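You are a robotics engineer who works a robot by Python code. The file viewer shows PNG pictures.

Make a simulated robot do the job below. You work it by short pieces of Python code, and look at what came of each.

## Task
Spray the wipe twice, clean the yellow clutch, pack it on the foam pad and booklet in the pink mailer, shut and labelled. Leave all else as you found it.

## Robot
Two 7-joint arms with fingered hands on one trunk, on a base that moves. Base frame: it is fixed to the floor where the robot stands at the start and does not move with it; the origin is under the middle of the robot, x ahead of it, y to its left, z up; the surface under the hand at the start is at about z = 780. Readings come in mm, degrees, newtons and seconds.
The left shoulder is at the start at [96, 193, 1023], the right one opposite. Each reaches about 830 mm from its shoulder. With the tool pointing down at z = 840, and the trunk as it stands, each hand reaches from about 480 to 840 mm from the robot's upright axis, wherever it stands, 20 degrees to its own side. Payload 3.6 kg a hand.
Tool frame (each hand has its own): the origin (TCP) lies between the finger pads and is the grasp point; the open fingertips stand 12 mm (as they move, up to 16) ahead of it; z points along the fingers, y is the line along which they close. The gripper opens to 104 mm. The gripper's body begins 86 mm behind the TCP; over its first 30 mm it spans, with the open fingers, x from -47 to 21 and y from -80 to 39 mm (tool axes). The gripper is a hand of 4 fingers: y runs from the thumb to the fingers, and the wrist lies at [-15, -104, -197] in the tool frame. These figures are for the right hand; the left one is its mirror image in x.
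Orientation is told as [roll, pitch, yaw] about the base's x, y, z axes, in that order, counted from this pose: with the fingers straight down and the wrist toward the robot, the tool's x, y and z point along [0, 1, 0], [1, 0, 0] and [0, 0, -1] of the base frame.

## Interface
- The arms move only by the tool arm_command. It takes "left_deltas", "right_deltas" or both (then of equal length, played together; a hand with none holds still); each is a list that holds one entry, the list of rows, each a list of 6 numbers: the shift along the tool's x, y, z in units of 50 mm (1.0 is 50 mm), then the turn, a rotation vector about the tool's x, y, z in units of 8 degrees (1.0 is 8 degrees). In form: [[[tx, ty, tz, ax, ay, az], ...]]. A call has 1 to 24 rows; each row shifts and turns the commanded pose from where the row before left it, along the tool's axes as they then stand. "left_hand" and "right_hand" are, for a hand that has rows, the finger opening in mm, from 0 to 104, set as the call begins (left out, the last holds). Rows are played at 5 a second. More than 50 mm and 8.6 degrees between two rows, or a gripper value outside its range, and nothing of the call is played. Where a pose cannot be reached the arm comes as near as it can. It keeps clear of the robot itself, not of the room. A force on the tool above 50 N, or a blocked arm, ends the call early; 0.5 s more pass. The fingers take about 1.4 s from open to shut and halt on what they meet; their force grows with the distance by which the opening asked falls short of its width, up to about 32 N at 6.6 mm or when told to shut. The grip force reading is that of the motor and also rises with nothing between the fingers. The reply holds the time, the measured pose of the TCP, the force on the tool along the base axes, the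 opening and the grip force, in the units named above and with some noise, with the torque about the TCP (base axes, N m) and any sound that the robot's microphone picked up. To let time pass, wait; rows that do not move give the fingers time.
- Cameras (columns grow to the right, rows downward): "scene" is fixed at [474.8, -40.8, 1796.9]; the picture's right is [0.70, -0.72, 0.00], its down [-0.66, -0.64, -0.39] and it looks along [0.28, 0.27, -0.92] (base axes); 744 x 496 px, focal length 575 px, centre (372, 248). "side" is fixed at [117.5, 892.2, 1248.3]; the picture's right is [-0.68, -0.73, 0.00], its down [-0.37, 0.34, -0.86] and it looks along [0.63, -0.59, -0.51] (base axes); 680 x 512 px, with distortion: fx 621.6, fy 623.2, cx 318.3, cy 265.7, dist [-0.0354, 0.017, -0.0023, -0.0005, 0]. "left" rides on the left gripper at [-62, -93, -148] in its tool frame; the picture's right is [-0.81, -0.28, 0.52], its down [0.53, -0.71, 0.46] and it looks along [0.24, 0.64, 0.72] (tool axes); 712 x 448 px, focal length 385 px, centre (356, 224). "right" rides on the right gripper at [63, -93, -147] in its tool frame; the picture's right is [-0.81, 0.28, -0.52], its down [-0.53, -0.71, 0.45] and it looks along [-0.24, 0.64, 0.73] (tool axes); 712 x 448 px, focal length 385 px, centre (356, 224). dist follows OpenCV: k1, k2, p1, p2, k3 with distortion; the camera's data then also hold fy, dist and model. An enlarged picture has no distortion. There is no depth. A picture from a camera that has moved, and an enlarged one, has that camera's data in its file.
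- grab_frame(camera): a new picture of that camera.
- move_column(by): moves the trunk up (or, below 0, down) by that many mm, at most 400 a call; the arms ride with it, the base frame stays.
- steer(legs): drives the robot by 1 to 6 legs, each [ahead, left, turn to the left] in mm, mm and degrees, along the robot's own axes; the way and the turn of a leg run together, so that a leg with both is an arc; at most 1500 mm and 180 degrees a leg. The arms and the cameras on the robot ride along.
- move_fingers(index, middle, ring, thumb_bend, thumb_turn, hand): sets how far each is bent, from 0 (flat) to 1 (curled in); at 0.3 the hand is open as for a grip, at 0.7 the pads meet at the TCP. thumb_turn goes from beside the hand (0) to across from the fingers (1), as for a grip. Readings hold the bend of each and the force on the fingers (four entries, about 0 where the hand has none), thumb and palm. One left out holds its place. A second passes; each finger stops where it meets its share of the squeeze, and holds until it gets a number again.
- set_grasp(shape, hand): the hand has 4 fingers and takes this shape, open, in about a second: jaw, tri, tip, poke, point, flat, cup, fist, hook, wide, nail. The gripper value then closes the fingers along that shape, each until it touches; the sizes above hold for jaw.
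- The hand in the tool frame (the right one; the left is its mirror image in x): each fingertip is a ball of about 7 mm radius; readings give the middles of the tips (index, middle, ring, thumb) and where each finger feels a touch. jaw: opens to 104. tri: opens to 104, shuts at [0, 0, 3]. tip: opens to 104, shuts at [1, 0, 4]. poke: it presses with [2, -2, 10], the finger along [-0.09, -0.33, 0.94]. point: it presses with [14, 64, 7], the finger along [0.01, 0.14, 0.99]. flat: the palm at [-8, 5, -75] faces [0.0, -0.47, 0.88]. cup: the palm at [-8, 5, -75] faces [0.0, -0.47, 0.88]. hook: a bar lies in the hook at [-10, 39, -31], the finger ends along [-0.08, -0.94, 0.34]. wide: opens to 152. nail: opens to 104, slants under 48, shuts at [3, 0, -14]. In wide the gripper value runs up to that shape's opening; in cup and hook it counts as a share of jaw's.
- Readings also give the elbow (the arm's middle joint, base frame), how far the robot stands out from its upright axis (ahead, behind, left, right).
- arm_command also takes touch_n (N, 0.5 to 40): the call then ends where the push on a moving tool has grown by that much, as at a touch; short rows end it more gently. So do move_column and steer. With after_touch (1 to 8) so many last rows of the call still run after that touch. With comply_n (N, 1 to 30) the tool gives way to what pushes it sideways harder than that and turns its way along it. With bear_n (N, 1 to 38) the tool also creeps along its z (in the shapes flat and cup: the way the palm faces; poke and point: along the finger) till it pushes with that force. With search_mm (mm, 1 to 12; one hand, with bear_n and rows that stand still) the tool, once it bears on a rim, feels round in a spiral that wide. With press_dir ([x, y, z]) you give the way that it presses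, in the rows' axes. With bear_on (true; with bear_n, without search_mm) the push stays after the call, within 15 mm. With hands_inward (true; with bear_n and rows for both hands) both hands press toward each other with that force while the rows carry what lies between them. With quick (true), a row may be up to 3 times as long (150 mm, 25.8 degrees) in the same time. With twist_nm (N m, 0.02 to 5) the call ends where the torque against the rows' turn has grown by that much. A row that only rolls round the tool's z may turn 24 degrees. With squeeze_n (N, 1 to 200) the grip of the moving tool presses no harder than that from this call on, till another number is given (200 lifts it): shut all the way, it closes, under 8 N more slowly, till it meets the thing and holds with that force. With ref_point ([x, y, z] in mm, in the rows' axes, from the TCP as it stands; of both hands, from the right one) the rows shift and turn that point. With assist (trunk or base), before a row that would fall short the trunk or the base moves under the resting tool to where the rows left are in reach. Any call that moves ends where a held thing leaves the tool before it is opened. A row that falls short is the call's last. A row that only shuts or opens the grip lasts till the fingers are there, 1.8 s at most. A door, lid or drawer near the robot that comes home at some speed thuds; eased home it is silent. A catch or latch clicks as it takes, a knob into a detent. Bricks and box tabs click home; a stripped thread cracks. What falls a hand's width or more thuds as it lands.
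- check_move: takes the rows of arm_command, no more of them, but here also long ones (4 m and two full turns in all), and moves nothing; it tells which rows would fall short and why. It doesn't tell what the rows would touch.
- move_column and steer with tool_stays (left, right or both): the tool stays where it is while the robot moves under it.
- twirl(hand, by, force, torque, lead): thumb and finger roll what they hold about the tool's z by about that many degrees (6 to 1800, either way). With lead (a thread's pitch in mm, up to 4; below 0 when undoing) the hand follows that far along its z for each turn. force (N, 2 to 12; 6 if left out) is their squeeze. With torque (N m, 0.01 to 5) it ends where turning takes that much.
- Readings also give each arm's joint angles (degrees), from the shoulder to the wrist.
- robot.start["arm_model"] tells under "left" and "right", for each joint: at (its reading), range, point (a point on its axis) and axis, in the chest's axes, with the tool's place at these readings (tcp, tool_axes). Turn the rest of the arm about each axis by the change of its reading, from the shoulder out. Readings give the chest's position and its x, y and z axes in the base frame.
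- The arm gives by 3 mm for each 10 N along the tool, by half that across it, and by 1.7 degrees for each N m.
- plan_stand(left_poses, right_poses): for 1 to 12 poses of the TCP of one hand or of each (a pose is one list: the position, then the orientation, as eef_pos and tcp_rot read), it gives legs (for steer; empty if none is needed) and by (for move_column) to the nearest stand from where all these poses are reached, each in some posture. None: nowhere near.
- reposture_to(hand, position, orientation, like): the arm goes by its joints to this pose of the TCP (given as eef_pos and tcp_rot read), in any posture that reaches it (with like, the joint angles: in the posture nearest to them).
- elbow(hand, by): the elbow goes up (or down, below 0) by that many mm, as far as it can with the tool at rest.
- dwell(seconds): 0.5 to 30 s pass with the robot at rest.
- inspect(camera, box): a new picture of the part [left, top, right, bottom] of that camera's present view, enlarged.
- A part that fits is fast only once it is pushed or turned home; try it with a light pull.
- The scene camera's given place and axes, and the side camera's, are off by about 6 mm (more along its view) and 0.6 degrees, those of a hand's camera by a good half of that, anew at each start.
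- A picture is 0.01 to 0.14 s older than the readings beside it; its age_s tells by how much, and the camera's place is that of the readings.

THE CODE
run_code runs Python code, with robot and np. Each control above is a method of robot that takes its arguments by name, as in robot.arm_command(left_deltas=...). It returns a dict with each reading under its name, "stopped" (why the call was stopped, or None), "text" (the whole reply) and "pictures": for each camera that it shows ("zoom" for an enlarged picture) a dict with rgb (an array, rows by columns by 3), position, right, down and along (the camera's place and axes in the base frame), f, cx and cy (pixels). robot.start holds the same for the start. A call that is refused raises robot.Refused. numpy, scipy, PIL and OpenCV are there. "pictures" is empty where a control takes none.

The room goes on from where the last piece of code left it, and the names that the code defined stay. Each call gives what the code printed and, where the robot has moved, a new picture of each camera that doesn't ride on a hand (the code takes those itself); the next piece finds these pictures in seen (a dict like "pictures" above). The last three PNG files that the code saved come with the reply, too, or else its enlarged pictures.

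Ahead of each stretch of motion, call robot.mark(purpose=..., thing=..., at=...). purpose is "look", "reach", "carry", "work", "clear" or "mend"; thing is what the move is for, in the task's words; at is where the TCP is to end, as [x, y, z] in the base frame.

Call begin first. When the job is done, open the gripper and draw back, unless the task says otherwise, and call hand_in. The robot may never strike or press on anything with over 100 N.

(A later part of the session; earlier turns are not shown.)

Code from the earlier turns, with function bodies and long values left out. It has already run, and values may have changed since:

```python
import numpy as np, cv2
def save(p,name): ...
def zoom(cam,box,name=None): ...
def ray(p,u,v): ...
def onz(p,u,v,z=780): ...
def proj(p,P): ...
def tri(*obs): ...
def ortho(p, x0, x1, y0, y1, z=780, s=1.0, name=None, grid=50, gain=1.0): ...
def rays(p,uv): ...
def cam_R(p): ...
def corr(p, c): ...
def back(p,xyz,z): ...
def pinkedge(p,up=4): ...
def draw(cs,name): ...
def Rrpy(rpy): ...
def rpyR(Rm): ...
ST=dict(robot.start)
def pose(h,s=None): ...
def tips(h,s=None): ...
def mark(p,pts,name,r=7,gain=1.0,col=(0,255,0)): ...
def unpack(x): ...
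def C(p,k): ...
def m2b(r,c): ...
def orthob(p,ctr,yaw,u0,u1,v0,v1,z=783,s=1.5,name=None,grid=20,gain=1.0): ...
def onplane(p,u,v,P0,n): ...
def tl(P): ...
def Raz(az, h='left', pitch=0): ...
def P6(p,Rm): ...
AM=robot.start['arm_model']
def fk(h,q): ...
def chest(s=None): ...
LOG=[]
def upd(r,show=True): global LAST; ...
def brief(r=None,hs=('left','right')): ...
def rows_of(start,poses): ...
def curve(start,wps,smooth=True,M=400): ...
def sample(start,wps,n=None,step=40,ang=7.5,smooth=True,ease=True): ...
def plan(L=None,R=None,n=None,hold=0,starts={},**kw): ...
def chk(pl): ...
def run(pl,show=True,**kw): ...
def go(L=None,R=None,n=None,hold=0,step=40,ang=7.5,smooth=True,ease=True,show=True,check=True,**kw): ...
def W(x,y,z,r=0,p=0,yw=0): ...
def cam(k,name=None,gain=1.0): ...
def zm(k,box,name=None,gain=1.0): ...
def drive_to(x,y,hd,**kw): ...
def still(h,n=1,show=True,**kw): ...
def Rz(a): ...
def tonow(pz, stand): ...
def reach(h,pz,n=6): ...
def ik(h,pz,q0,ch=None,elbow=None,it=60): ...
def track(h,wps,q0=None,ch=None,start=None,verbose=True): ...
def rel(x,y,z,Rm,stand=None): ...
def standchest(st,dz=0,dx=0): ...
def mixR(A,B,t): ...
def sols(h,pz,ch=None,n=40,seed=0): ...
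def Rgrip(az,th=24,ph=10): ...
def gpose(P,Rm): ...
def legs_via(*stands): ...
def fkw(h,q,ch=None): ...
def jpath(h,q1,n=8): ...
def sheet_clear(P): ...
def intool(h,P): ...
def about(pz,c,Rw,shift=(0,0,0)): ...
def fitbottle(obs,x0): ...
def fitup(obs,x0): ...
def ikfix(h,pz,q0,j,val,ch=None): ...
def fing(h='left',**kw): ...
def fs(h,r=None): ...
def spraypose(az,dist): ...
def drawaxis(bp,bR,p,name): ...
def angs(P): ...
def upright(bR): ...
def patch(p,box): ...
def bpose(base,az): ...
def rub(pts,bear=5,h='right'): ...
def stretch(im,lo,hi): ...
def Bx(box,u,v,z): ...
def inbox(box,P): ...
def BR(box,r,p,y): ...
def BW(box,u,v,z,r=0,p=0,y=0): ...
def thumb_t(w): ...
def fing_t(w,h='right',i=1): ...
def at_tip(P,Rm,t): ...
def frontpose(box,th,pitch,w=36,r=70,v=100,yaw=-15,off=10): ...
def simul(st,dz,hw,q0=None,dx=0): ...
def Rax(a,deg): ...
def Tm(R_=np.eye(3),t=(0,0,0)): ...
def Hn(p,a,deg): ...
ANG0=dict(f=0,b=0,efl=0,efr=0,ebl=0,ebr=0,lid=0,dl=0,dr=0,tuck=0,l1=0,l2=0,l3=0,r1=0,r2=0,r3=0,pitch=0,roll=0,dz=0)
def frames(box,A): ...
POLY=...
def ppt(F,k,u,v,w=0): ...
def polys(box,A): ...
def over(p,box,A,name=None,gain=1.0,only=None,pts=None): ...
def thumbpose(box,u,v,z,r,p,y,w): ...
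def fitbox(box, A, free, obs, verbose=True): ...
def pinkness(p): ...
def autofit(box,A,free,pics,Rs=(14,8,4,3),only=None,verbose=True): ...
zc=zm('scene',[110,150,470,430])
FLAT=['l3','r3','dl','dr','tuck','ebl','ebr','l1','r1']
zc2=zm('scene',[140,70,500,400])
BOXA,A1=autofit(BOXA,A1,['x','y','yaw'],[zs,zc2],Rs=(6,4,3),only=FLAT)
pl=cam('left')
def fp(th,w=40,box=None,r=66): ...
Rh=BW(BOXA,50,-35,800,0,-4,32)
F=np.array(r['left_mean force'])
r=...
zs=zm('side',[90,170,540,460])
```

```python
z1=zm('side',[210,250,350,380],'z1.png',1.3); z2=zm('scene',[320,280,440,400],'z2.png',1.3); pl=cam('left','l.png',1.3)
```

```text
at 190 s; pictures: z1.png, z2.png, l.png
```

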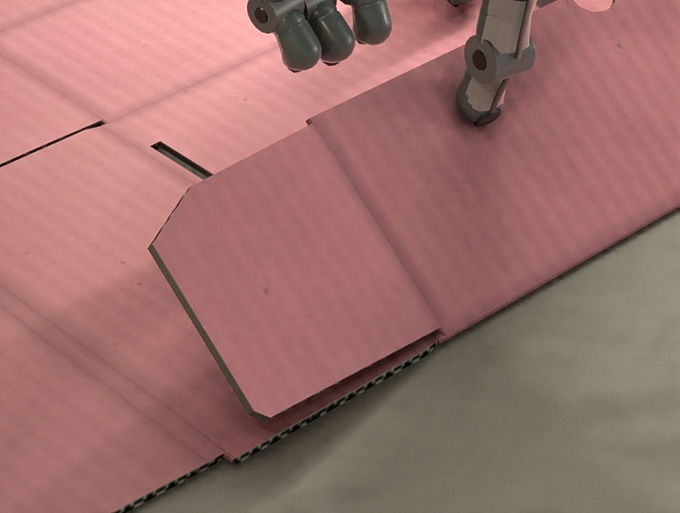

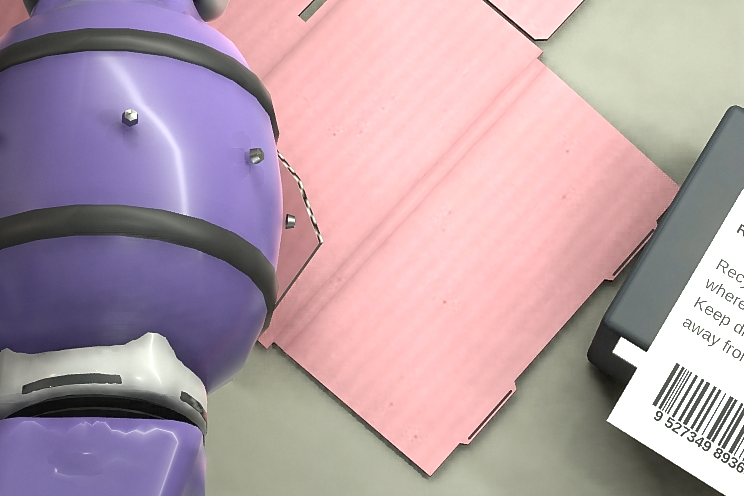

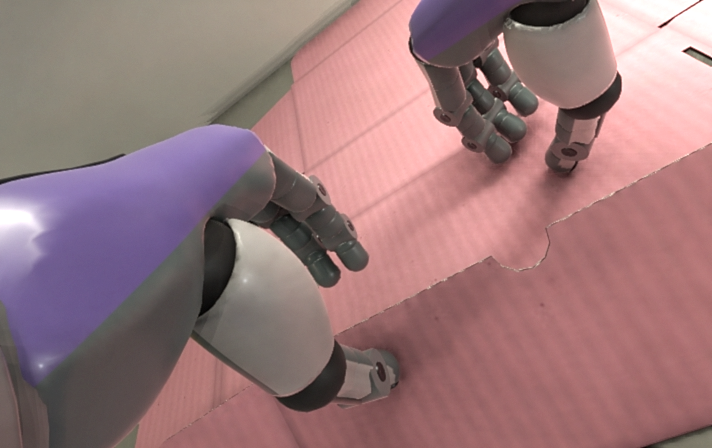

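```python
zc2=zm('scene',[140,70,500,400]); BOXA,A1=autofit(BOXA,{'f':143},['x','y','yaw'],[zs,zc2],Rs=(6,4,3),only=FLAT)
_,A1=fitbox(BOXA,{'f':143},['f','efl'],[(z1,'f',(-172,130,-3),308,122),(z1,'efl',(-154,214,-3),153,247),(z1,'efl',(-165,190,-3),190,187),(pl,'f',((-172,-130,-3),(-172,130,-3)),420,294),(pl,'f',((-172,-130,-3),(-172,130,-3)),660,168)])
pin=BW(BOXA,-97,70,848,0,-3,0)
r=go(L=[fp(125),fp(105),pin],hold=3,step=22)
print(inbox(BOXA,tips('left')))
pl=cam('left','l.png'); z1=zm('side',[210,220,400,380],'z1.png')
```

```text
{'x': 684.0, 'y': 354.8, 'yaw': 1.6} n 192 med 0.78 {'r3': 17, 'dr': 22, 'l3': 40, 'dl': 29, 'ebr': 9, 'ebl': 17, 'tuck': 52, 'l1': 6}
{'f': 141.0, 'efl': -11.2} res [-0.6 -3.3 -1.7 -2.2 -1.3 -0.8  1.6  0.5]
t 193.1 stopped None base [2.0, 177.9, 16.2] chest [57.3, 195.8, 1136.6]
  left [587.8, 421.0, 841.8] [-0.7, -3.8, 2.1] F [0.0, 0.7, 0.9] w 40.8 g 0.0 ff [0.0, 0.1, 0.0, 0.1, 0.1, 0.0] q [79.2, 22.7, -44.7, 91.5, 29.4, -75.6, 30.0] el [219.6, 549.0, 944.1]
  right [733.1, 321.7, 796.5] [-0.2, -4.2, 34.6] F [2.3, -0.3, 25.4] w 20.1 g 0.1 ff [0.0, 0.0, 0.0, 0.0, 25.1, 0.0] q [107.9, 12.2, -92.7, 40.6, -106.1, 36.7, -162.6] el [427.4, 61.4, 1051.7]
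  extra {'left_mean force': [0.2, 0.37, -0.01], 'right_mean force': [2.86, -1.91, 24.94], 'right_still pressing with': 24, 'right_touch': [None, None, None, [3.9, -21.9, 12.1]], "left joints allow a turn about the tool's z of": [90.0, -110.0], 'stops so far': 1}
[[ -67.3   62.8  840.1]
 [ -65.9   79.7  839.1]
 [ -66.    96.   842.9]
 [-122.1   68.6  836.6]]
at 193 s; pictures: scene, side, l.png, z1.png
```

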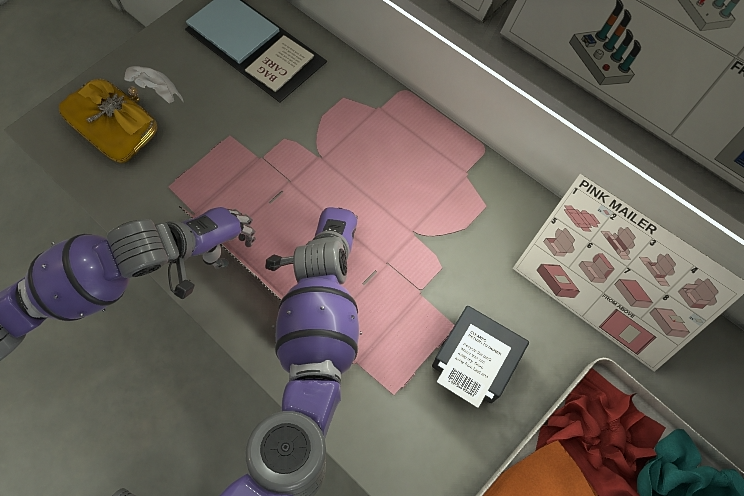

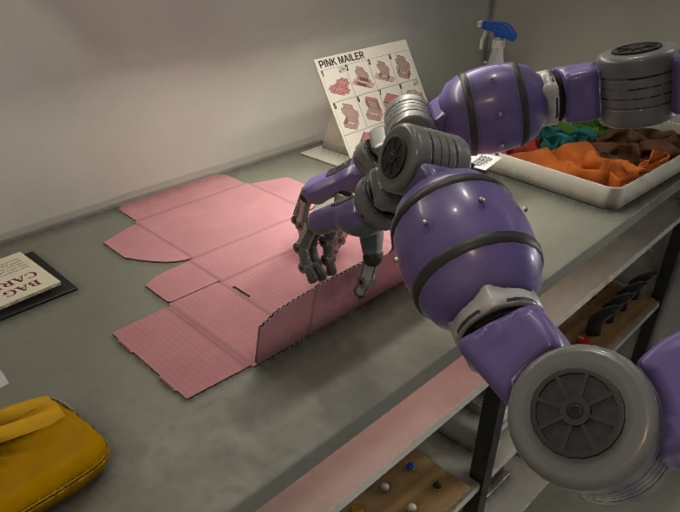

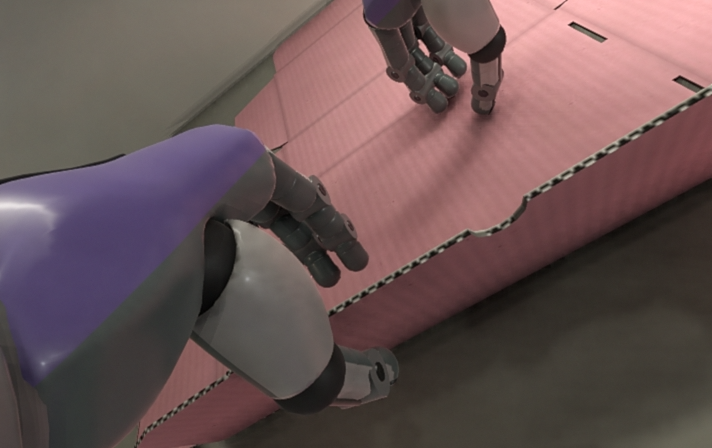

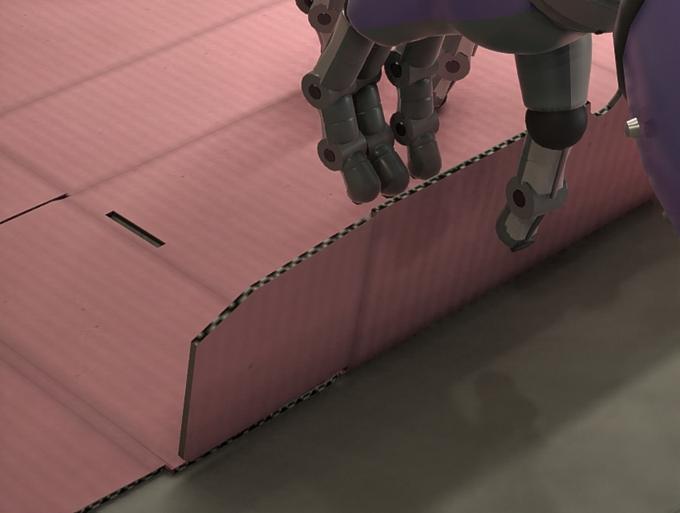

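```python
_,A1=fitbox(BOXA,{'f':80},['f','efl'],[(z1,'f',(-172,130,-1.5),374,210),(z1,'efl',(-154,214,-1.5),194,342),(z1,'efl',(-165,190,-1.5),251,288),(pl,'f',((-172,-130,-1.5),(-172,130,-1.5)),400,272),(pl,'f',((-172,-130,-1.5),(-172,130,-1.5)),650,126)])
print([ (k,v) for l in LOG for k,v in l.items() if k.endswith('_shape') and v!='jaw'][:5])
print([(l['left_bend'],l['left_fingertips']) for l in LOG if 'left_bend' in l and (max(l['left_bend'][:3])>0.72 or min(l['left_bend'][:3])<0.28)][::4])
for h in('left','right'):
    print(h,np.round(np.array(AM[h]['tool_axes'])@np.array(AM[h]['axis'][6]),2))
```

```text
{'f': 78.3, 'efl': -1.4} res [ 0.  -0.5  0.1 -0.1 -0.5  0.6 -0.3  0.1]
[('left_shape', 'fingers'), ('left_shape', 'fingers'), ('left_shape', 'fingers'), ('left_shape', 'fingers'), ('left_shape', 'fingers')]
[([0.18, 0.3, 0.3, 0.28, 0.97], [[-7.6, 74.8, -4.3], [10.8, 58.9, 3.8], [28.1, 60.0, 0.4], [0.1, -59.3, 2.4]]), ([0.17, 0.74, 0.72, 0.8, 1.0], [[-8.3, 75.9, -5.5], [10.2, 2.7, -7.0], [27.6, 4.0, -6.0], [-7.7, 20.2, -10.2]]), ([0.18, 0.9, 0.85, 1.0, 0.95], [[-8.1, 75.5, -5.2], [11.3, -14.7, -40.6], [24.4, -13.6, -33.2], [-7.8, 21.9, -9.4]]), ([0.18, 0.47, 0.4, 0.33, 0.96], [[-8.1, 75.5, -5.2], [11.7, 37.9, 3.1], [28.2, 46.9, -0.1], [-2.4, -60.2, 2.3]]), ([0.27, 0.58, 0.57, 0.52, 0.96], [[-6.5, 63.0, 1.3], [10.7, 23.4, 4.2], [28.2, 23.6, 0.6], [-7.0, -28.4, 2.7]]), ([0.27, 0.55, 0.6, 0.64, 1.0], [[-6.5, 63.0, 1.3], [12.0, 22.5, 8.1], [28.4, 19.4, 0.6], [0.6, -15.7, 2.8]]), ([0.22, 0.6, 0.4, 0.52, 0.98], [[-15.4, 69.6, -1.9], [11.8, 20.7, 3.5], [26.8, 45.8, -0.7], [-5.6, -16.0, 3.0]])]
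left [ 0.  -0.6 -0.8]
right [0.  0.6 0.8]
at 193 s; pictures: none, as the robot has not moved
```

```python
robot.mark(purpose='reach',thing='pink mailer front wall',at=[float(x) for x in Bx(BOXA,-99,68,843)])
r=go(L=[BW(BOXA,-99,68,843,0,-4,0)],R=[BW(BOXA,45,-42,850,0,-5,32),BW(BOXA,30,-110,940,0,-12,35)],step=30,left_hand=0,right_hand=60,hold=1)
r=upd(robot.set_grasp(shape='flat',hand='right'),False); fs('right'); fs('left')
cam('left','l.png'); zm('scene',[250,150,450,350],'z1.png');
```

```text
t 195.8 stopped None base [2.0, 177.9, 16.2] chest [58.5, 197.6, 1136.8]
  left [581.6, 420.0, 844.5] [0.0, -3.9, 1.4] F [0.7, -1.0, -1.4] w 0.2 g 32.1 ff [18.3, 6.4, 5.0, 0.0, 29.5, 0.0] q [78.7, 23.4, -44.7, 93.9, 29.2, -76.7, 30.2] el [213.9, 552.9, 945.1]
  right [718.6, 244.7, 923.1] [0.0, -11.6, 36.7] F [-0.5, 0.3, -0.4] w 59.5 g 0.1 ff [0.0, 0.0, 0.1, 0.1, 0.1, 0.0] q [118.8, 38.2, -91.9, 78.4, -113.0, 41.6, -150.1] el [428.8, -75.6, 1113.5]
  extra {'left_touch': [[-6.3, -1.6, 4.2], [8.9, -2.2, 2.5], [27.8, -2.3, 0.9], [0.0, -4.9, 1.7]], "left joints allow a turn about the tool's z of": [100.0, -80.0], "right joints allow a turn about the tool's z of": [110.0, -10.0], 'stops so far': 1}
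t 196.7 tips [[12.2, 94.1, -22.6], [-11.2, 103.4, -15.1], [-32.4, 93.1, -18.8], [44.1, 54.2, -47.3]] bend [0.01, 0.02, 0.04, 0.33, 0.06] ff [0.0, 0.0, 0.1, 0.0, 0.0, 0.0] touch None F None {}
t 196.7 tips [[-6.4, 2.1, 4.0], [9.0, 3.3, 2.6], [27.4, 2.1, 0.8], [0.6, -8.7, 2.6]] bend [0.7, 0.71, 0.71, 0.67, 1.0] ff [18.0, 6.2, 5.0, 0.1, 29.4, 0.0] touch [[-6.2, -1.3, 4.3], [9.1, -2.2, 3.6], [27.8, -2.3, 0.4], [0.5, -5.1, 1.6]] F None {}
at 197 s; pictures: scene, side, l.png, z1.png
```

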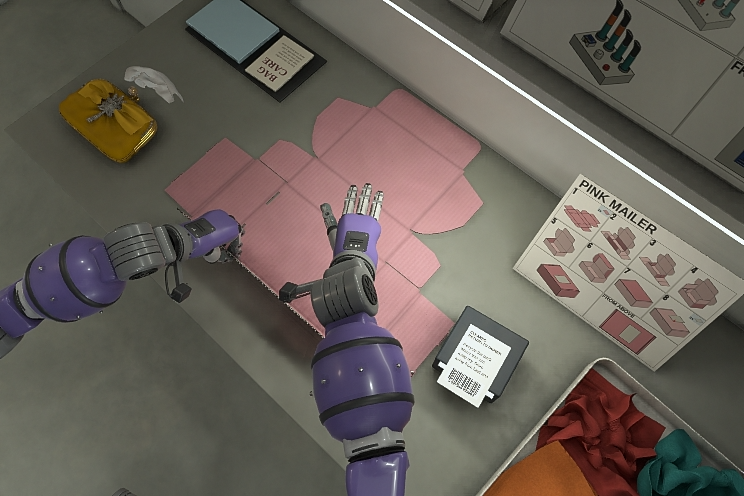

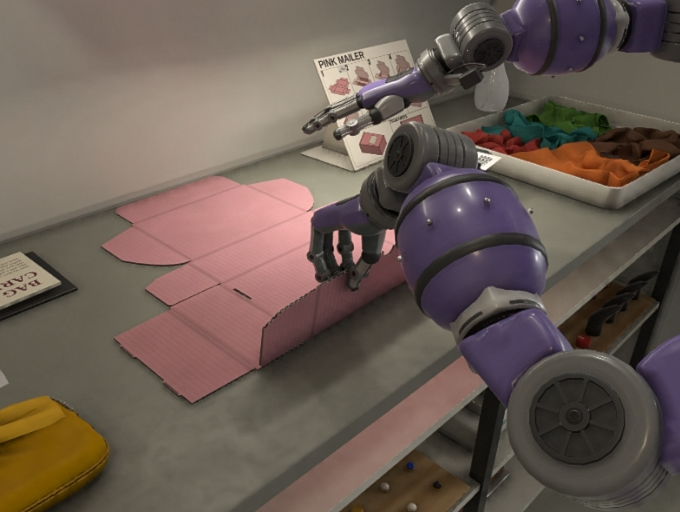

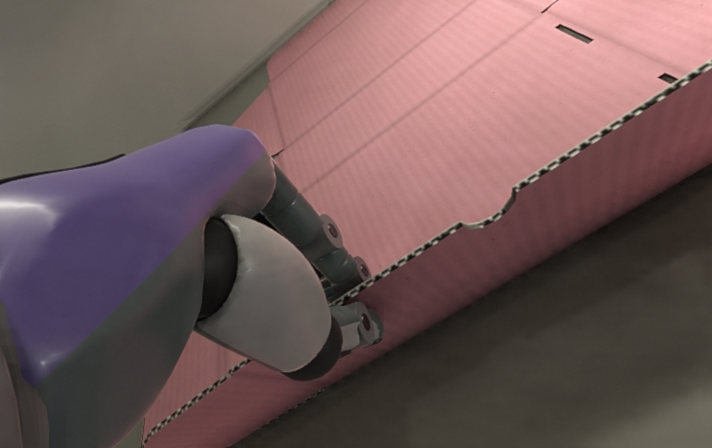

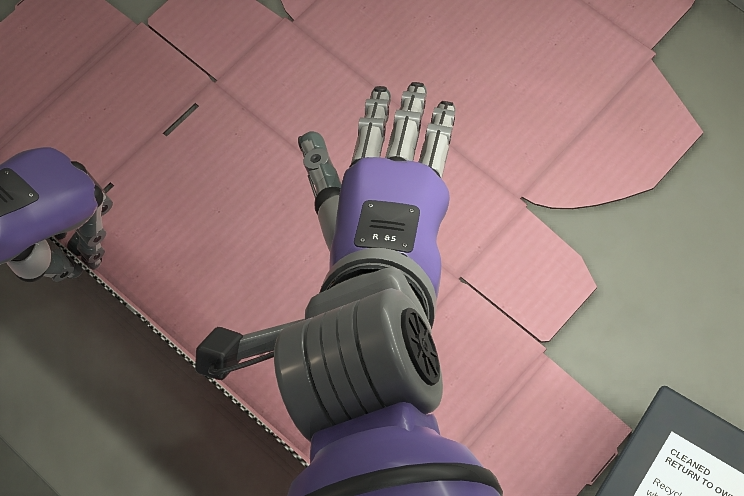

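```python
def chain(pts,rs,name,st=6):
    out=[]
    for (a,ra),(b,rb) in zip(zip(pts[:-1],rs[:-1]),zip(pts[1:],rs[1:])):
        a=np.array(a,float); b=np.array(b,float); n=max(2,int(np.linalg.norm(b-a)/st)+1)
        out+=[(*(a+(b-a)*t),ra+(rb-ra)*t,name) for t in np.linspace(0,1,n)]
    return out
FL={'i':np.array([12.2,94.1,-22.6]),'m':np.array([-11.2,103.4,-15.1]),'r':np.array([-32.4,93.1,-18.8]),'t':np.array([44.1,54.2,-47.3])}
def flt(h,k): return FL[k]*([1,1,1] if h=='right' else [-1,1,1])
def handS(h,sh):
    S=[]
    if sh=='flat':
        for k,m in(('i',(8,28,-76)),('m',(-11,31,-78)),('r',(-29,28,-74))): S+=chain([m,FL[k]],[10,7.5],k)
        S+=chain([(12,-28,-88),(30,6,-72),FL['t']],[17,12,7.5],'t')
    else:
        t=(sh)/104.
        for k,x,i in(('i',7,0),('m',-11,1),('r',-28,2)):
            S+=chain([(x,29,-77),(x,35+17*t,-36-4*t),(x,22+39*t,-10-5*t),fing_t(sh,'right',i)],[10,10,9,7.5],k)
        S+=chain([(2,-35,-81),(0,-30-14*t,-48-2*t),(0,-19-33*t,-18-2*t),thumb_t(sh)],[17,12,10,7.5],'t')
    for x in(-31,-12,7): S+=chain([(x,22,-84),(x*0.8-2,-35,-118)],[15,18],'palm',12)
    S+=chain([(-15,-55,-135),(-15,-104,-197)],[36,47],'wrist',20)+chain([(30,-85,-165),(63,-93,-147)],[10,19],'cam',15)
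    X=np.array([s[:4] for s in S],float)
    if h=='left': X[:,0]*=-1
    return X,np.array([s[4] for s in S])
def dpoly(X,Fk,P):
    L_=(X[:,:3]-Fk[:3,3])@Fk[:3,:3]; P=np.array(P,float); q=L_[:,:2]; d=np.full(len(q),1e9); sg=[]
    for i in range(len(P)):
        a,b=P[i],P[(i+1)%len(P)]; e=b-a; t=np.clip((q-a)@e/(e@e),0,1); d=np.minimum(d,np.linalg.norm(q-a-t[:,None]*e,axis=1)); sg.append(e[0]*(q[:,1]-a[1])-e[1]*(q[:,0]-a[0]))
    sg=np.array(sg); d[(sg>=0).all(0)|(sg<=0).all(0)]=0
    return np.hypot(d,np.maximum(abs(L_[:,2]+1.5)-1.5,0))-X[:,3]
OBS={'table':((454,-715,752),(1125,1030,780)),'disp':((652,-85,780),(820,55,852)),'basket':((480,-700,780),(890,-145,835)),'clutch':((538,755,780),(692,965,824)),'wall':((1125,-800,0),(1300,1300,2000)),'sheet':((930,-245,780),(1060,55,985)),'pad':((870,650,780),(1025,965,802))}
def clear(h,pz,sh,box=None,A=None,elbow=None,lim=12,skip=()):
    X,N=handS(h,sh); X=X.copy(); X[:,:3]=X[:,:3]@pz[1].T+pz[0]
    if elbow is not None:
        w=pz[0]+pz[1]@np.array([-15 if h=='right' else 15,-104,-197.]); e=np.array(elbow)
        X=np.r_[X,[[*(w+(e-w)*t),r_] for t,r_ in((.2,55),(.35,64),(.5,55),(.7,45),(1,70))]]; N=np.r_[N,['fore']*5]
    out=[]
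    D={k:np.linalg.norm(np.maximum(np.maximum(np.array(a)-X[:,:3],X[:,:3]-np.array(b)),0),axis=1)-X[:,3] for k,(a,b) in OBS.items()}
    if box is not None:
        F=frames(box,A); D.update({k:dpoly(X,F[k],P) for k,P in POLY.items()})
    for k,d in D.items():
        if k in skip: continue
        for n in dict.fromkeys(N[d<lim]): out.append(f'{k}:{n} {d[N==n].min():.0f}')
    return out
# hinges lie in the board's middle plane
def frames(box,A):
    A={**ANG0,**A}; B=Tm(Rz(box[1]),[box[0][0],box[0][1],783+A['dz']])@Tm(Rax([0,-1,0],A['pitch'])@Rax([1,0,0],A['roll'])); F={'base':B}; m=-1.5
    F['f']=B@Hn([-89,0,m],[0,1,0],A['f']); F['b']=B@Hn([89,0,m],[0,-1,0],A['b']); F['lid']=F['b']@Hn([172,0,m],[0,-1,0],A['lid']); F['tuck']=F['lid']@Hn([346,0,m],[0,-1,0],A['tuck'])
    for k,s in(('l',1),('r',-1)):
        F['ef'+k]=F['f']@Hn([0,130*s,m],[s,0,0],A['ef'+k]); F['eb'+k]=F['b']@Hn([0,130*s,m],[s,0,0],A['eb'+k]); F['d'+k]=F['lid']@Hn([0,121*s,m],[s,0,0],A['d'+k])
        F[k+'1']=B@Hn([0,133*s,m],[s,0,0],A[k+'1']); F[k+'2']=F[k+'1']@Hn([0,216*s,m],[s,0,0],A[k+'2']); F[k+'3']=F[k+'2']@Hn([0,223*s,m],[s,0,0],A[k+'3'])
    return F
zs=zm('side',[90,170,540,460]); zc2=zm('scene',[140,70,500,400]); BOXA,_=autofit(BOXA,{'f':80},['x','y','yaw'],[zs,zc2],Rs=(8,4,3),only=FLAT)
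print(inbox(BOXA,pose('left')[0]))
BOX1=(np.array([504.,395.]),1.25)
def lidpush(box,th,r,v=-150,yaw=65,pitch=-12,h='right',k='i',off=9):
    a=np.radians(th); P=Bx(box,89+r*np.cos(a)+off*np.sin(a),v,781.5+r*np.sin(a)-off*np.cos(a)); return at_tip(P,BR(box,0,pitch,yaw),flt(h,k))
def Lhold(box,u=-20,v=102,yaw=-75,pitch=-8): return at_tip(Bx(box,u,v,790.5),BR(box,0,pitch,yaw),flt('left','m'))
ch=chest()
for yaw in(55,65,75):
    q=np.array([118,38,-92,78,70,-42,30.]); print('yaw',yaw)
    for th,rr in((8,185),(25,180),(45,170),(70,155),(90,140),(115,120),(138,110)):
        pz=lidpush(BOX1,th,rr,yaw=yaw,v=-140); q,e,a,pts=ik('right',pz,q,ch)
        print(th,np.round(q),round(e,1),np.round(pts[3]),clear('right',pz,'flat',BOX1,{'f':78,'b':th},pts[3],lim=5))
q=np.array(ST['left_joint angles'])
for pz in(BW(BOX1,-101,68,843,0,0,0),BW(BOX1,-115,68,832,0,-8,0),Lhold(BOX1,yaw=-60),Lhold(BOX1),Lhold(BOX1,yaw=-90)):
    q,e,a,pts=ik('left',pz,q,ch); print(np.round(q),round(e,1),np.round(pts[3]),clear('left',pz,'flat',BOX1,{'f':78,'b':138},pts[3],lim=10))
```

```text
{'x': 680.5, 'y': 356.2, 'yaw': 2.9} n 198 med 0.82 {'r3': 11, 'dr': 29, 'l3': 41, 'dl': 29, 'ebr': 13, 'ebl': 17, 'tuck': 52, 'l1': 6}
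[-95.4  68.5 844.8]
yaw 55
8 [ 96.  30. -75.  41. 114. -37. -55.] 0.0 [ 414.  -39. 1012.] ['dr:i -8', 'dr:m -8', 'dr:r -8', 'dr:t 5']
25 [101.  40. -82.  59. 107. -35. -38.] 0.0 [ 412.  -86. 1042.] ['dr:i -8', 'dr:m -8', 'dr:r -8']
45 [108.  49. -88.  79.  98. -33. -19.] 0.0 [ 400. -131. 1076.] ['dr:i -8', 'dr:m -9', 'dr:r -4']
70 [114.  59. -93. 100.  82. -32.   3.] 0.0 [ 376. -173. 1101.] ['dr:i -8', 'dr:m -8', 'dr:r 2']
90 [114.  64. -95. 113.  69. -33.  17.] 0.0 [ 357. -196. 1103.] ['dr:i -8', 'dr:m -9']
115 [108.  68. -96. 123.  52. -33.  32.] 0.0 [ 340. -211. 1090.] ['dr:i -9', 'dr:m 1', 'dr:palm 4']
138 [100.  69. -95. 127.  37. -32.  42.] 0.0 [ 331. -216. 1074.] ['dr:i -1', 'dr:t 3']
yaw 65
8 [ 98.  20. -65.  16. 119. -54. -80.] 20.2 [ 422.   17. 1018.] ['dr:i -8', 'dr:m -8', 'dr:r -9', 'dr:t 4']
25 [100.  31. -69.  38. 115. -51. -64.] 0.0 [ 422.  -40. 1033.] ['dr:i -8', 'dr:m -8', 'dr:r -7']
45 [102.  44. -74.  65. 109. -46. -45.] 0.0 [ 406. -108. 1052.] ['dr:i -8', 'dr:m -9', 'dr:r -1']
70 [104.  56. -79.  89. 100. -41. -27.] 0.0 [ 380. -162. 1073.] ['dr:i -8', 'dr:m -9']
90 [104.  62. -82. 104.  92. -37. -15.] 0.0 [ 358. -190. 1080.] ['dr:i -8', 'dr:m -2']
115 [101.  67. -85. 115.  79. -32.  -3.] 0.0 [ 339. -210. 1077.] ['dr:i -9']
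138 [ 96.  69. -87. 120.  66. -28.   6.] 0.0 [ 328. -217. 1067.] ['dr:i -0', 'dr:t -3']
yaw 75
8 [ 98.  20. -65.  16. 121. -63. -87.] 61.9 [ 423.   14. 1021.] ['dr:i -8', 'dr:m -8', 'dr:r -9', 'dr:t 4']
25 [103.  21. -66.  16. 119. -66. -83.] 25.7 [ 431.   12. 1045.] ['dr:i -8', 'dr:m -9', 'dr:r -6']
45 [103.  35. -69.  46. 116. -60. -65.] 0.0 [ 421.  -63. 1050.] ['dr:i -8', 'dr:m -9', 'dr:r 3']
70 [101.  50. -72.  77. 111. -52. -48.] 0.0 [ 392. -138. 1060.] ['dr:i -8', 'dr:m -3']
90 [100.  58. -74.  93. 107. -46. -38.] 0.0 [ 369. -174. 1065.] ['dr:i -9']
115 [ 96.  64. -77. 105. 100. -39. -32.] 0.0 [ 346. -199. 1062.] ['dr:i -0']
138 [ 92.  66. -80. 111.  94. -32. -28.] 0.0 [ 334. -209. 1056.] ['dr:i -0', 'dr:t -7']
[ 59.  49. -35. 131.  37. -84.  39.] 0.0 [ 77. 636. 944.] ['lid:i -7', 'lid:m -9', 'lid:r -4', 'lid:t 1', 'lid:palm -12', 'tuck:palm -6', 'tuck:wrist -26', 'dl:palm 7']
[ 48.  54. -33. 137.  27. -73.  43.] 0.0 [ 32. 643. 945.] ['lid:i 3', 'lid:m 1', 'lid:r 7']
[ 67.  55. -42.  80. 105. -66. -72.] 0.0 [ 81. 659. 981.] ['table:i 9', 'table:m 3', 'table:r 5', 'base:i 6', 'base:m 0', 'base:r 2', 'f:t -8', 'efl:t -11', 'efl:palm -5', 'l1:r 7']
[ 79.  45. -45.  59. 105. -83. -91.] 0.0 [146. 636. 982.] ['table:i 9', 'table:m 3', 'table:r 5', 'base:i 6', 'base:m 0', 'base:r 2', 'f:t 4', 'efl:t -1', 'l1:r 9']
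[  95.   28.  -52.   22.   99.  -98. -117.] 0.0 [ 242.  582. 1017.] ['table:i 9', 'table:m 3', 'table:r 5', 'base:i 6', 'base:m 0', 'base:r 2', 'dl:palm 9']
at 197 s; pictures: 483_zoom.png, 484_zoom.png
```

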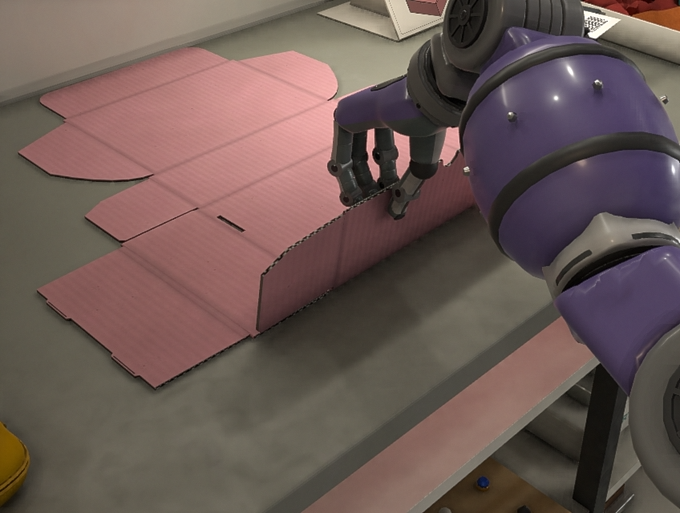

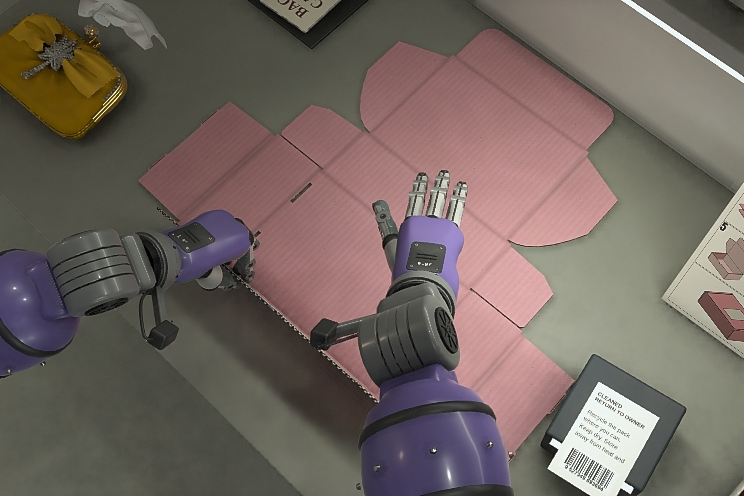

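```python
Lt=BW(BOX1,-107,68.5,843.5,0,-8,-1.5)
robot.mark(purpose='carry',thing='pink mailer',at=[float(x) for x in Lt[0]])
r=go(L=[Lt],step=20,hold=1)
zs=zm('side',[150,200,600,512]); zc2=zm('scene',[90,110,450,440])
b_,_=autofit(BOX1,{'f':74},['x','y','yaw'],[zs,zc2],Rs=(20,12,6,3),only=FLAT)
over(zs,b_,{'f':74},'z1.png'); over(zc2,b_,{'f':74},'z2.png'); print(inbox(b_,pose('left')[0]))
```

```text
t 199.5 stopped None base [2.0, 177.9, 16.2] chest [59.7, 197.1, 1137.3]
  left [394.9, 460.2, 842.4] [0.2, -7.9, 0.1] F [1.2, 0.1, 0.2] w 0.2 g 31.9 ff [21.5, 5.1, 3.0, 0.1, 29.3, 0.1] q [52.0, 54.7, -35.0, 136.8, 29.9, -73.7, 43.0] el [40.5, 650.0, 952.8]
  right [718.6, 244.6, 922.7] [0.0, -11.5, 36.7] F [-0.9, 0.8, 0.0] w 96.0 g 0.1 ff [0.0, 0.0, 0.0, 0.0, 0.0, 0.0] q [118.6, 38.2, -91.9, 78.3, -113.1, 41.5, -150.0] el [429.8, -76.9, 1114.6]
  extra {'left_touch': [[-6.6, -1.4, 5.5], [8.0, -3.2, 1.9], [25.9, -5.3, -0.3], [-1.0, -5.4, 2.7]], "left joints allow a turn about the tool's z of": [230.0, -50.0], 'stops so far': 1}
{'x': 503.0, 'y': 406.5, 'yaw': 8.7} n 167 med 0.45 {'r3': 19, 'dr': 22, 'l3': 38, 'dl': 20, 'ebr': 9, 'ebl': 17, 'tuck': 41, 'l1': 1}
[-98.8  69.3 842.4]
at 200 s; pictures: scene, side, z1.png, z2.png
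```

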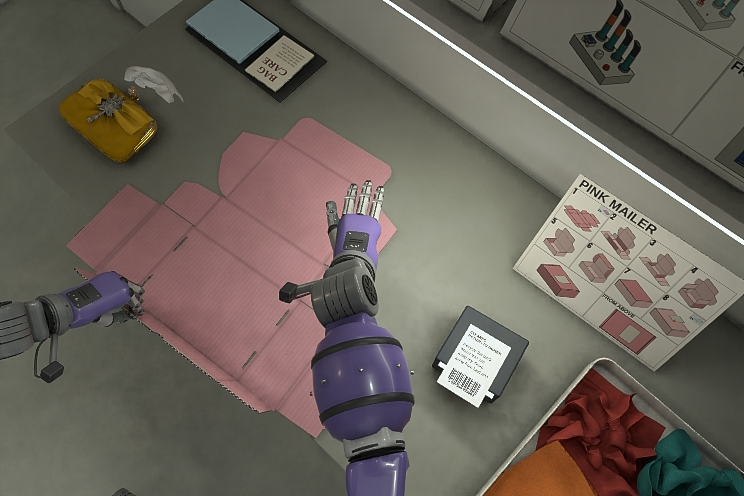

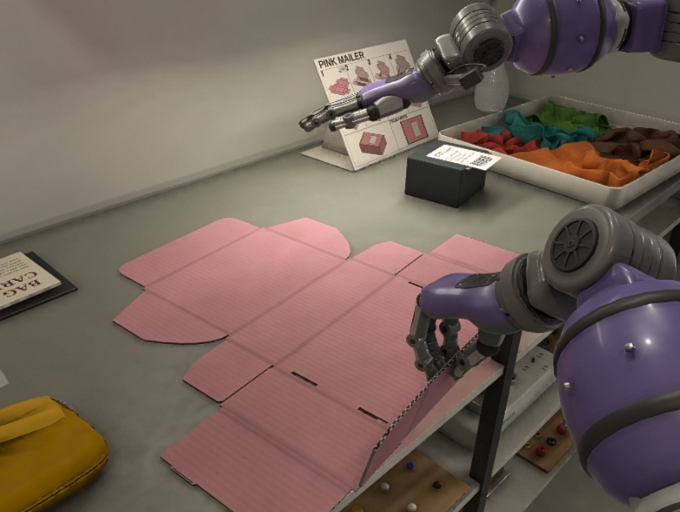

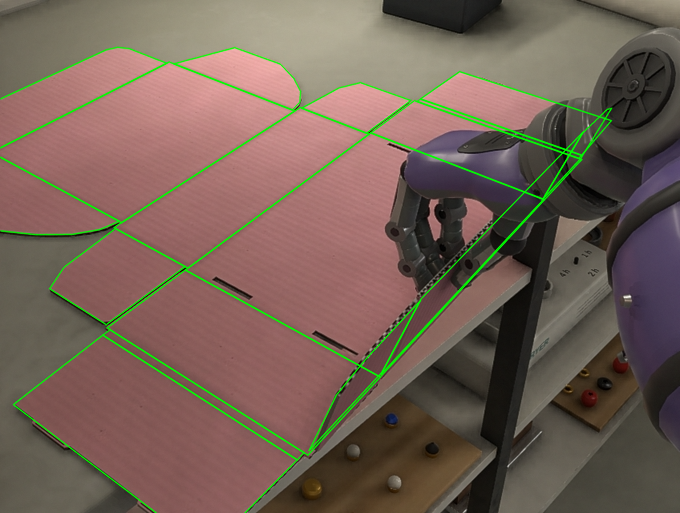

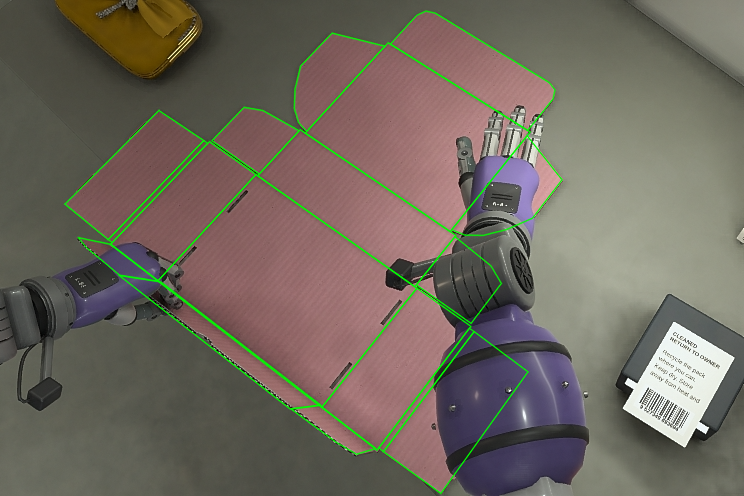

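```python
p0,R0=pose('left')
r=go(L=[(p0+[10,24,1.5],Rrpy([0,-4,-14]))],step=10,ang=4,hold=1)
zs=zm('side',[150,200,600,512]); zc2=zm('scene',[60,100,450,460])
b_,_=autofit((np.array([500,420.]),2.),{'f':80},['x','y','yaw'],[zs,zc2],Rs=(20,12,6,3),only=FLAT)
over(zs,b_,{'f':80},'z1.png'); over(zc2,b_,{'f':80},'z2.png'); print(inbox(b_,pose('left')[0]))
```

```text
t 201.0 stopped None base [2.0, 177.9, 16.2] chest [59.7, 197.2, 1137.3]
  left [405.1, 484.8, 844.3] [0.0, -4.3, -14.1] F [0.2, 1.0, -0.3] w 0.2 g 32.3 ff [24.3, 4.0, 0.6, 0.0, 29.0, 0.0] q [57.5, 60.0, -34.7, 127.1, 51.1, -63.4, 21.9] el [45.8, 664.1, 983.6]
  right [718.6, 244.8, 922.9] [0.0, -11.6, 36.7] F [0.1, 1.3, 0.0] w 96.0 g 0.1 ff [0.0, 0.0, 0.0, 0.0, 0.0, 0.0] q [118.7, 38.2, -91.9, 78.3, -113.1, 41.5, -150.0] el [429.8, -76.9, 1114.6]
  extra {'left_touch': [[-6.9, 0.4, 4.6], [8.0, -3.5, 1.6], [25.1, -9.0, -0.9], [-0.9, -5.4, 2.5]], "left joints allow a turn about the tool's z of": [200.0, -70.0], 'stops so far': 1}
{'x': 500.7, 'y': 420.0, 'yaw': 2.4} n 157 med 0.46 {'r3': 12, 'dr': 22, 'l3': 34, 'dl': 19, 'ebr': 9, 'ebl': 17, 'tuck': 43, 'l1': 1}
[-92.8  68.7 844.3]
at 201 s; pictures: scene, side, z1.png, z2.png
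```

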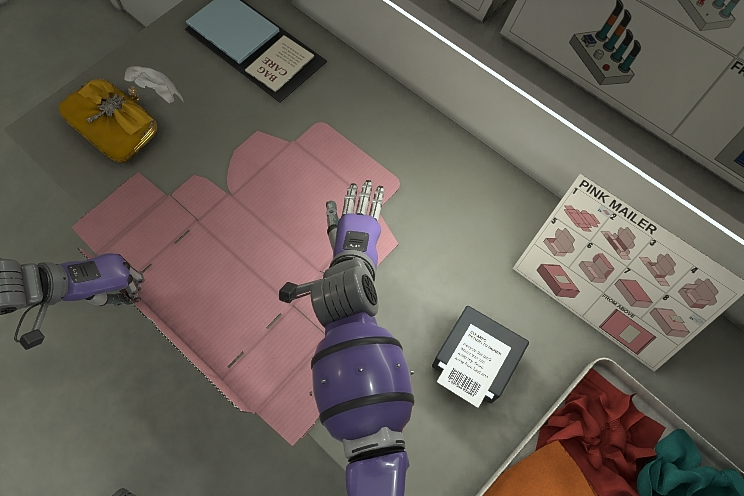

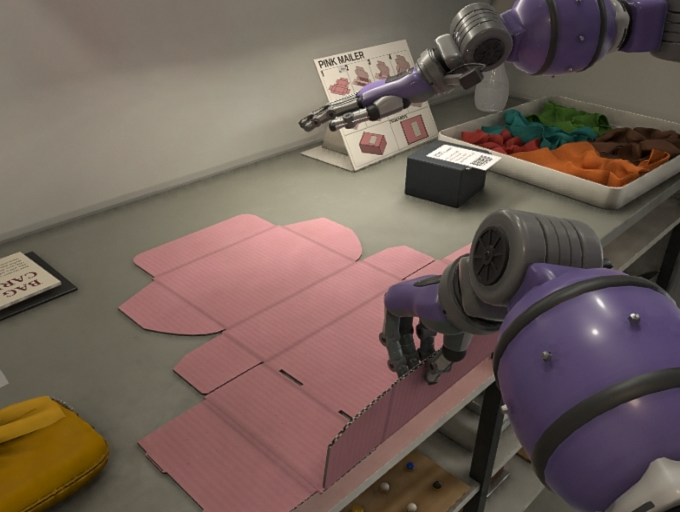

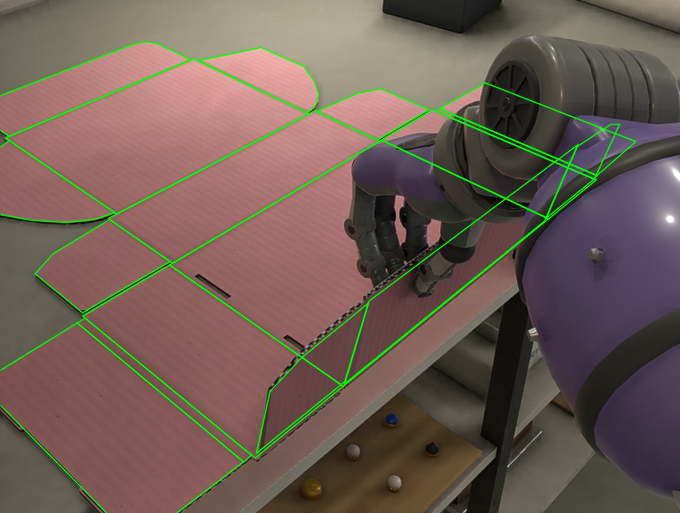

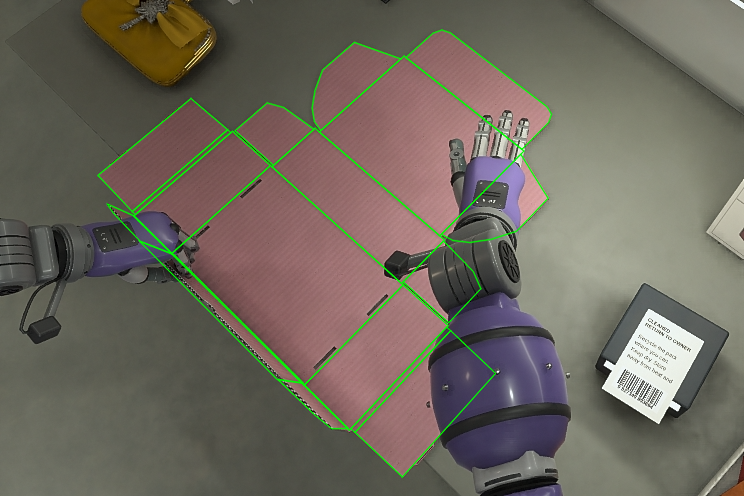

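```python
BOX1=b_
def Rflat(box,u,v,z,yaw,pitch=-12,k='i',roll=0,h='right'): return at_tip(Bx(box,u,v,z),BR(box,roll,pitch,yaw),flt(h,k))
pre=Rflat(BOX1,235,-228,880,52)
q0=np.array(ST['right_joint angles']); q1,e,a,pts=ik('right',pre,[100,38,-80,55,110,-35,-45]); print(q1,e,pts[3],pre[0],rpyR(pre[1]))
for t in np.linspace(0,1,9):
    q=q0+(q1-q0)*t; p_,R_,pts=fkw('right',q); print(np.round(p_+R_@FL['m']),np.round(rpyR(R_)),clear('right',(p_,R_),'flat',BOX1,{'f':80},pts[3],lim=40))
q=q1
for pz in(Rflat(BOX1,252,-218,800,52),Rflat(BOX1,258,-150,800,52)):
    q,e,a,pts=ik('right',pz,q); print(np.round(q),e,np.round(inbox(BOX1,[pz[0]+pz[1]@FL[k] for k in 'imrt'])),clear('right',pz,'flat',BOX1,{'f':80,'pitch':11,'dz':9,'b':-5,'lid':-3},pts[3],lim=15))
```

```text
[103.5  52.2 -83.7  72.8 106.  -34.3 -32. ] 2.2288713283991466e-06 [ 389.2 -147.  1065.6] [704.1 123.9 838.3] [  0.  -12.   54.4]
[803. 295. 960.] [  0. -12.  37.] []
[782. 313. 956.] [40. -2. 18.] []
[778. 314. 964.] [76. 20.  8.] []
[787. 300. 970.] [115.  46.  13.] []
[801. 276. 965.] [-177.   59.   52.] []
[811. 247. 949.] [-113.   43.   87.] []
[812. 220. 923.] [-76.  17.  89.] []
[798. 202. 894.] [-40.  -4.  76.] []
[770. 197. 875.] [ -0. -12.  54.] []
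[ 94.  42. -79.  56. 114. -32. -48.] 2.9857474859169435e-06 [[ 252. -218.  800.]
 [ 277. -224.  795.]
 [ 287. -246.  796.]
 [ 200. -233.  816.]] ['table:i 12', 'table:m 7', 'table:r 9', 'disp:palm 4', 'disp:wrist -9']
[ 98.  34. -84.  53. 109. -29. -40.] 7.548523636309012e-07 [[ 258. -150.  800.]
 [ 283. -156.  795.]
 [ 293. -178.  796.]
 [ 206. -165.  816.]] ['table:i 12', 'table:m 7', 'table:r 9', 'dr:i -9', 'dr:m -9', 'dr:r 1', 'dr:t -7']
at 201 s; pictures: none, as the robot has not moved
```

```python
pre=Rflat(BOX1,240,-222,870,54,pitch=-3)
q1,e,a,pts=ik('right',pre,[104,45,-80,60,105,-40,-40]); print(q1,e,pts[3])
for t in np.linspace(0,1,13):
    q=q0+(q1-q0)*t; p_,R_,pts=fkw('right',q); c=clear('right',(p_,R_),'flat',BOX1,{'f':80},pts[3],lim=40)
    if c: print(t,c)
robot.mark(purpose='reach',thing='pink mailer lid and back wall',at=[float(x) for x in Rflat(BOX1,258,-150,797,54,pitch=-3)[0]])
r=upd(robot.reposture_to(hand='right',position=[float(x) for x in pre[0]],orientation=[float(x) for x in rpyR(pre[1])],like=[float(x) for x in q1]))
r=fing('right',thumb_bend=0.95)
cam('right','r.png'); cam('left','l.png');
```

```text
[107.6  46.5 -84.1  65.4 102.4 -46.2 -30.4] 6.72084248073259e-08 [ 407.  -118.5 1074.8]
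t 205.8 stopped None base [2.0, 177.9, 16.2] chest [59.7, 197.2, 1137.3]
  left [405.1, 484.7, 844.5] [0.1, -4.2, -14.1] F [-0.1, 0.3, 0.8] w 0.2 g 32.3 ff [25.5, 2.7, 1.9, 0.1, 30.0, 0.0] q [57.5, 60.0, -34.7, 127.2, 51.0, -63.5, 22.0] el [45.8, 664.1, 983.6]
  right [708.8, 125.7, 842.3] [0.2, -3.0, 56.5] F [-0.1, -0.4, -0.8] w 96.0 g 0.1 ff [0.1, 0.0, 0.0, 0.1, 0.0, 0.1] q [105.8, 46.1, -80.8, 64.9, 100.4, -47.7, -30.3] el [408.4, -117.7, 1067.1]
  extra {'left_touch': [[-7.1, 0.0, 5.0], [8.8, -3.0, 2.9], [26.2, -6.6, -0.4], [0.2, -4.3, 2.5]], 'stops so far': 1}
t 206.7 tips [[12.2, 96.0, -25.5], [-10.9, 106.4, -20.3], [-32.5, 98.7, -23.6], [48.2, 42.0, -53.0]] bend [0.0, 0.0, 0.0, 0.95, 0.0] ff [0.1, 0.0, 0.0, 0.0, 0.0, 0.1] touch None F [0.0, -0.01, -0.17] {}
at 207 s; pictures: scene, side, r.png, l.png
```

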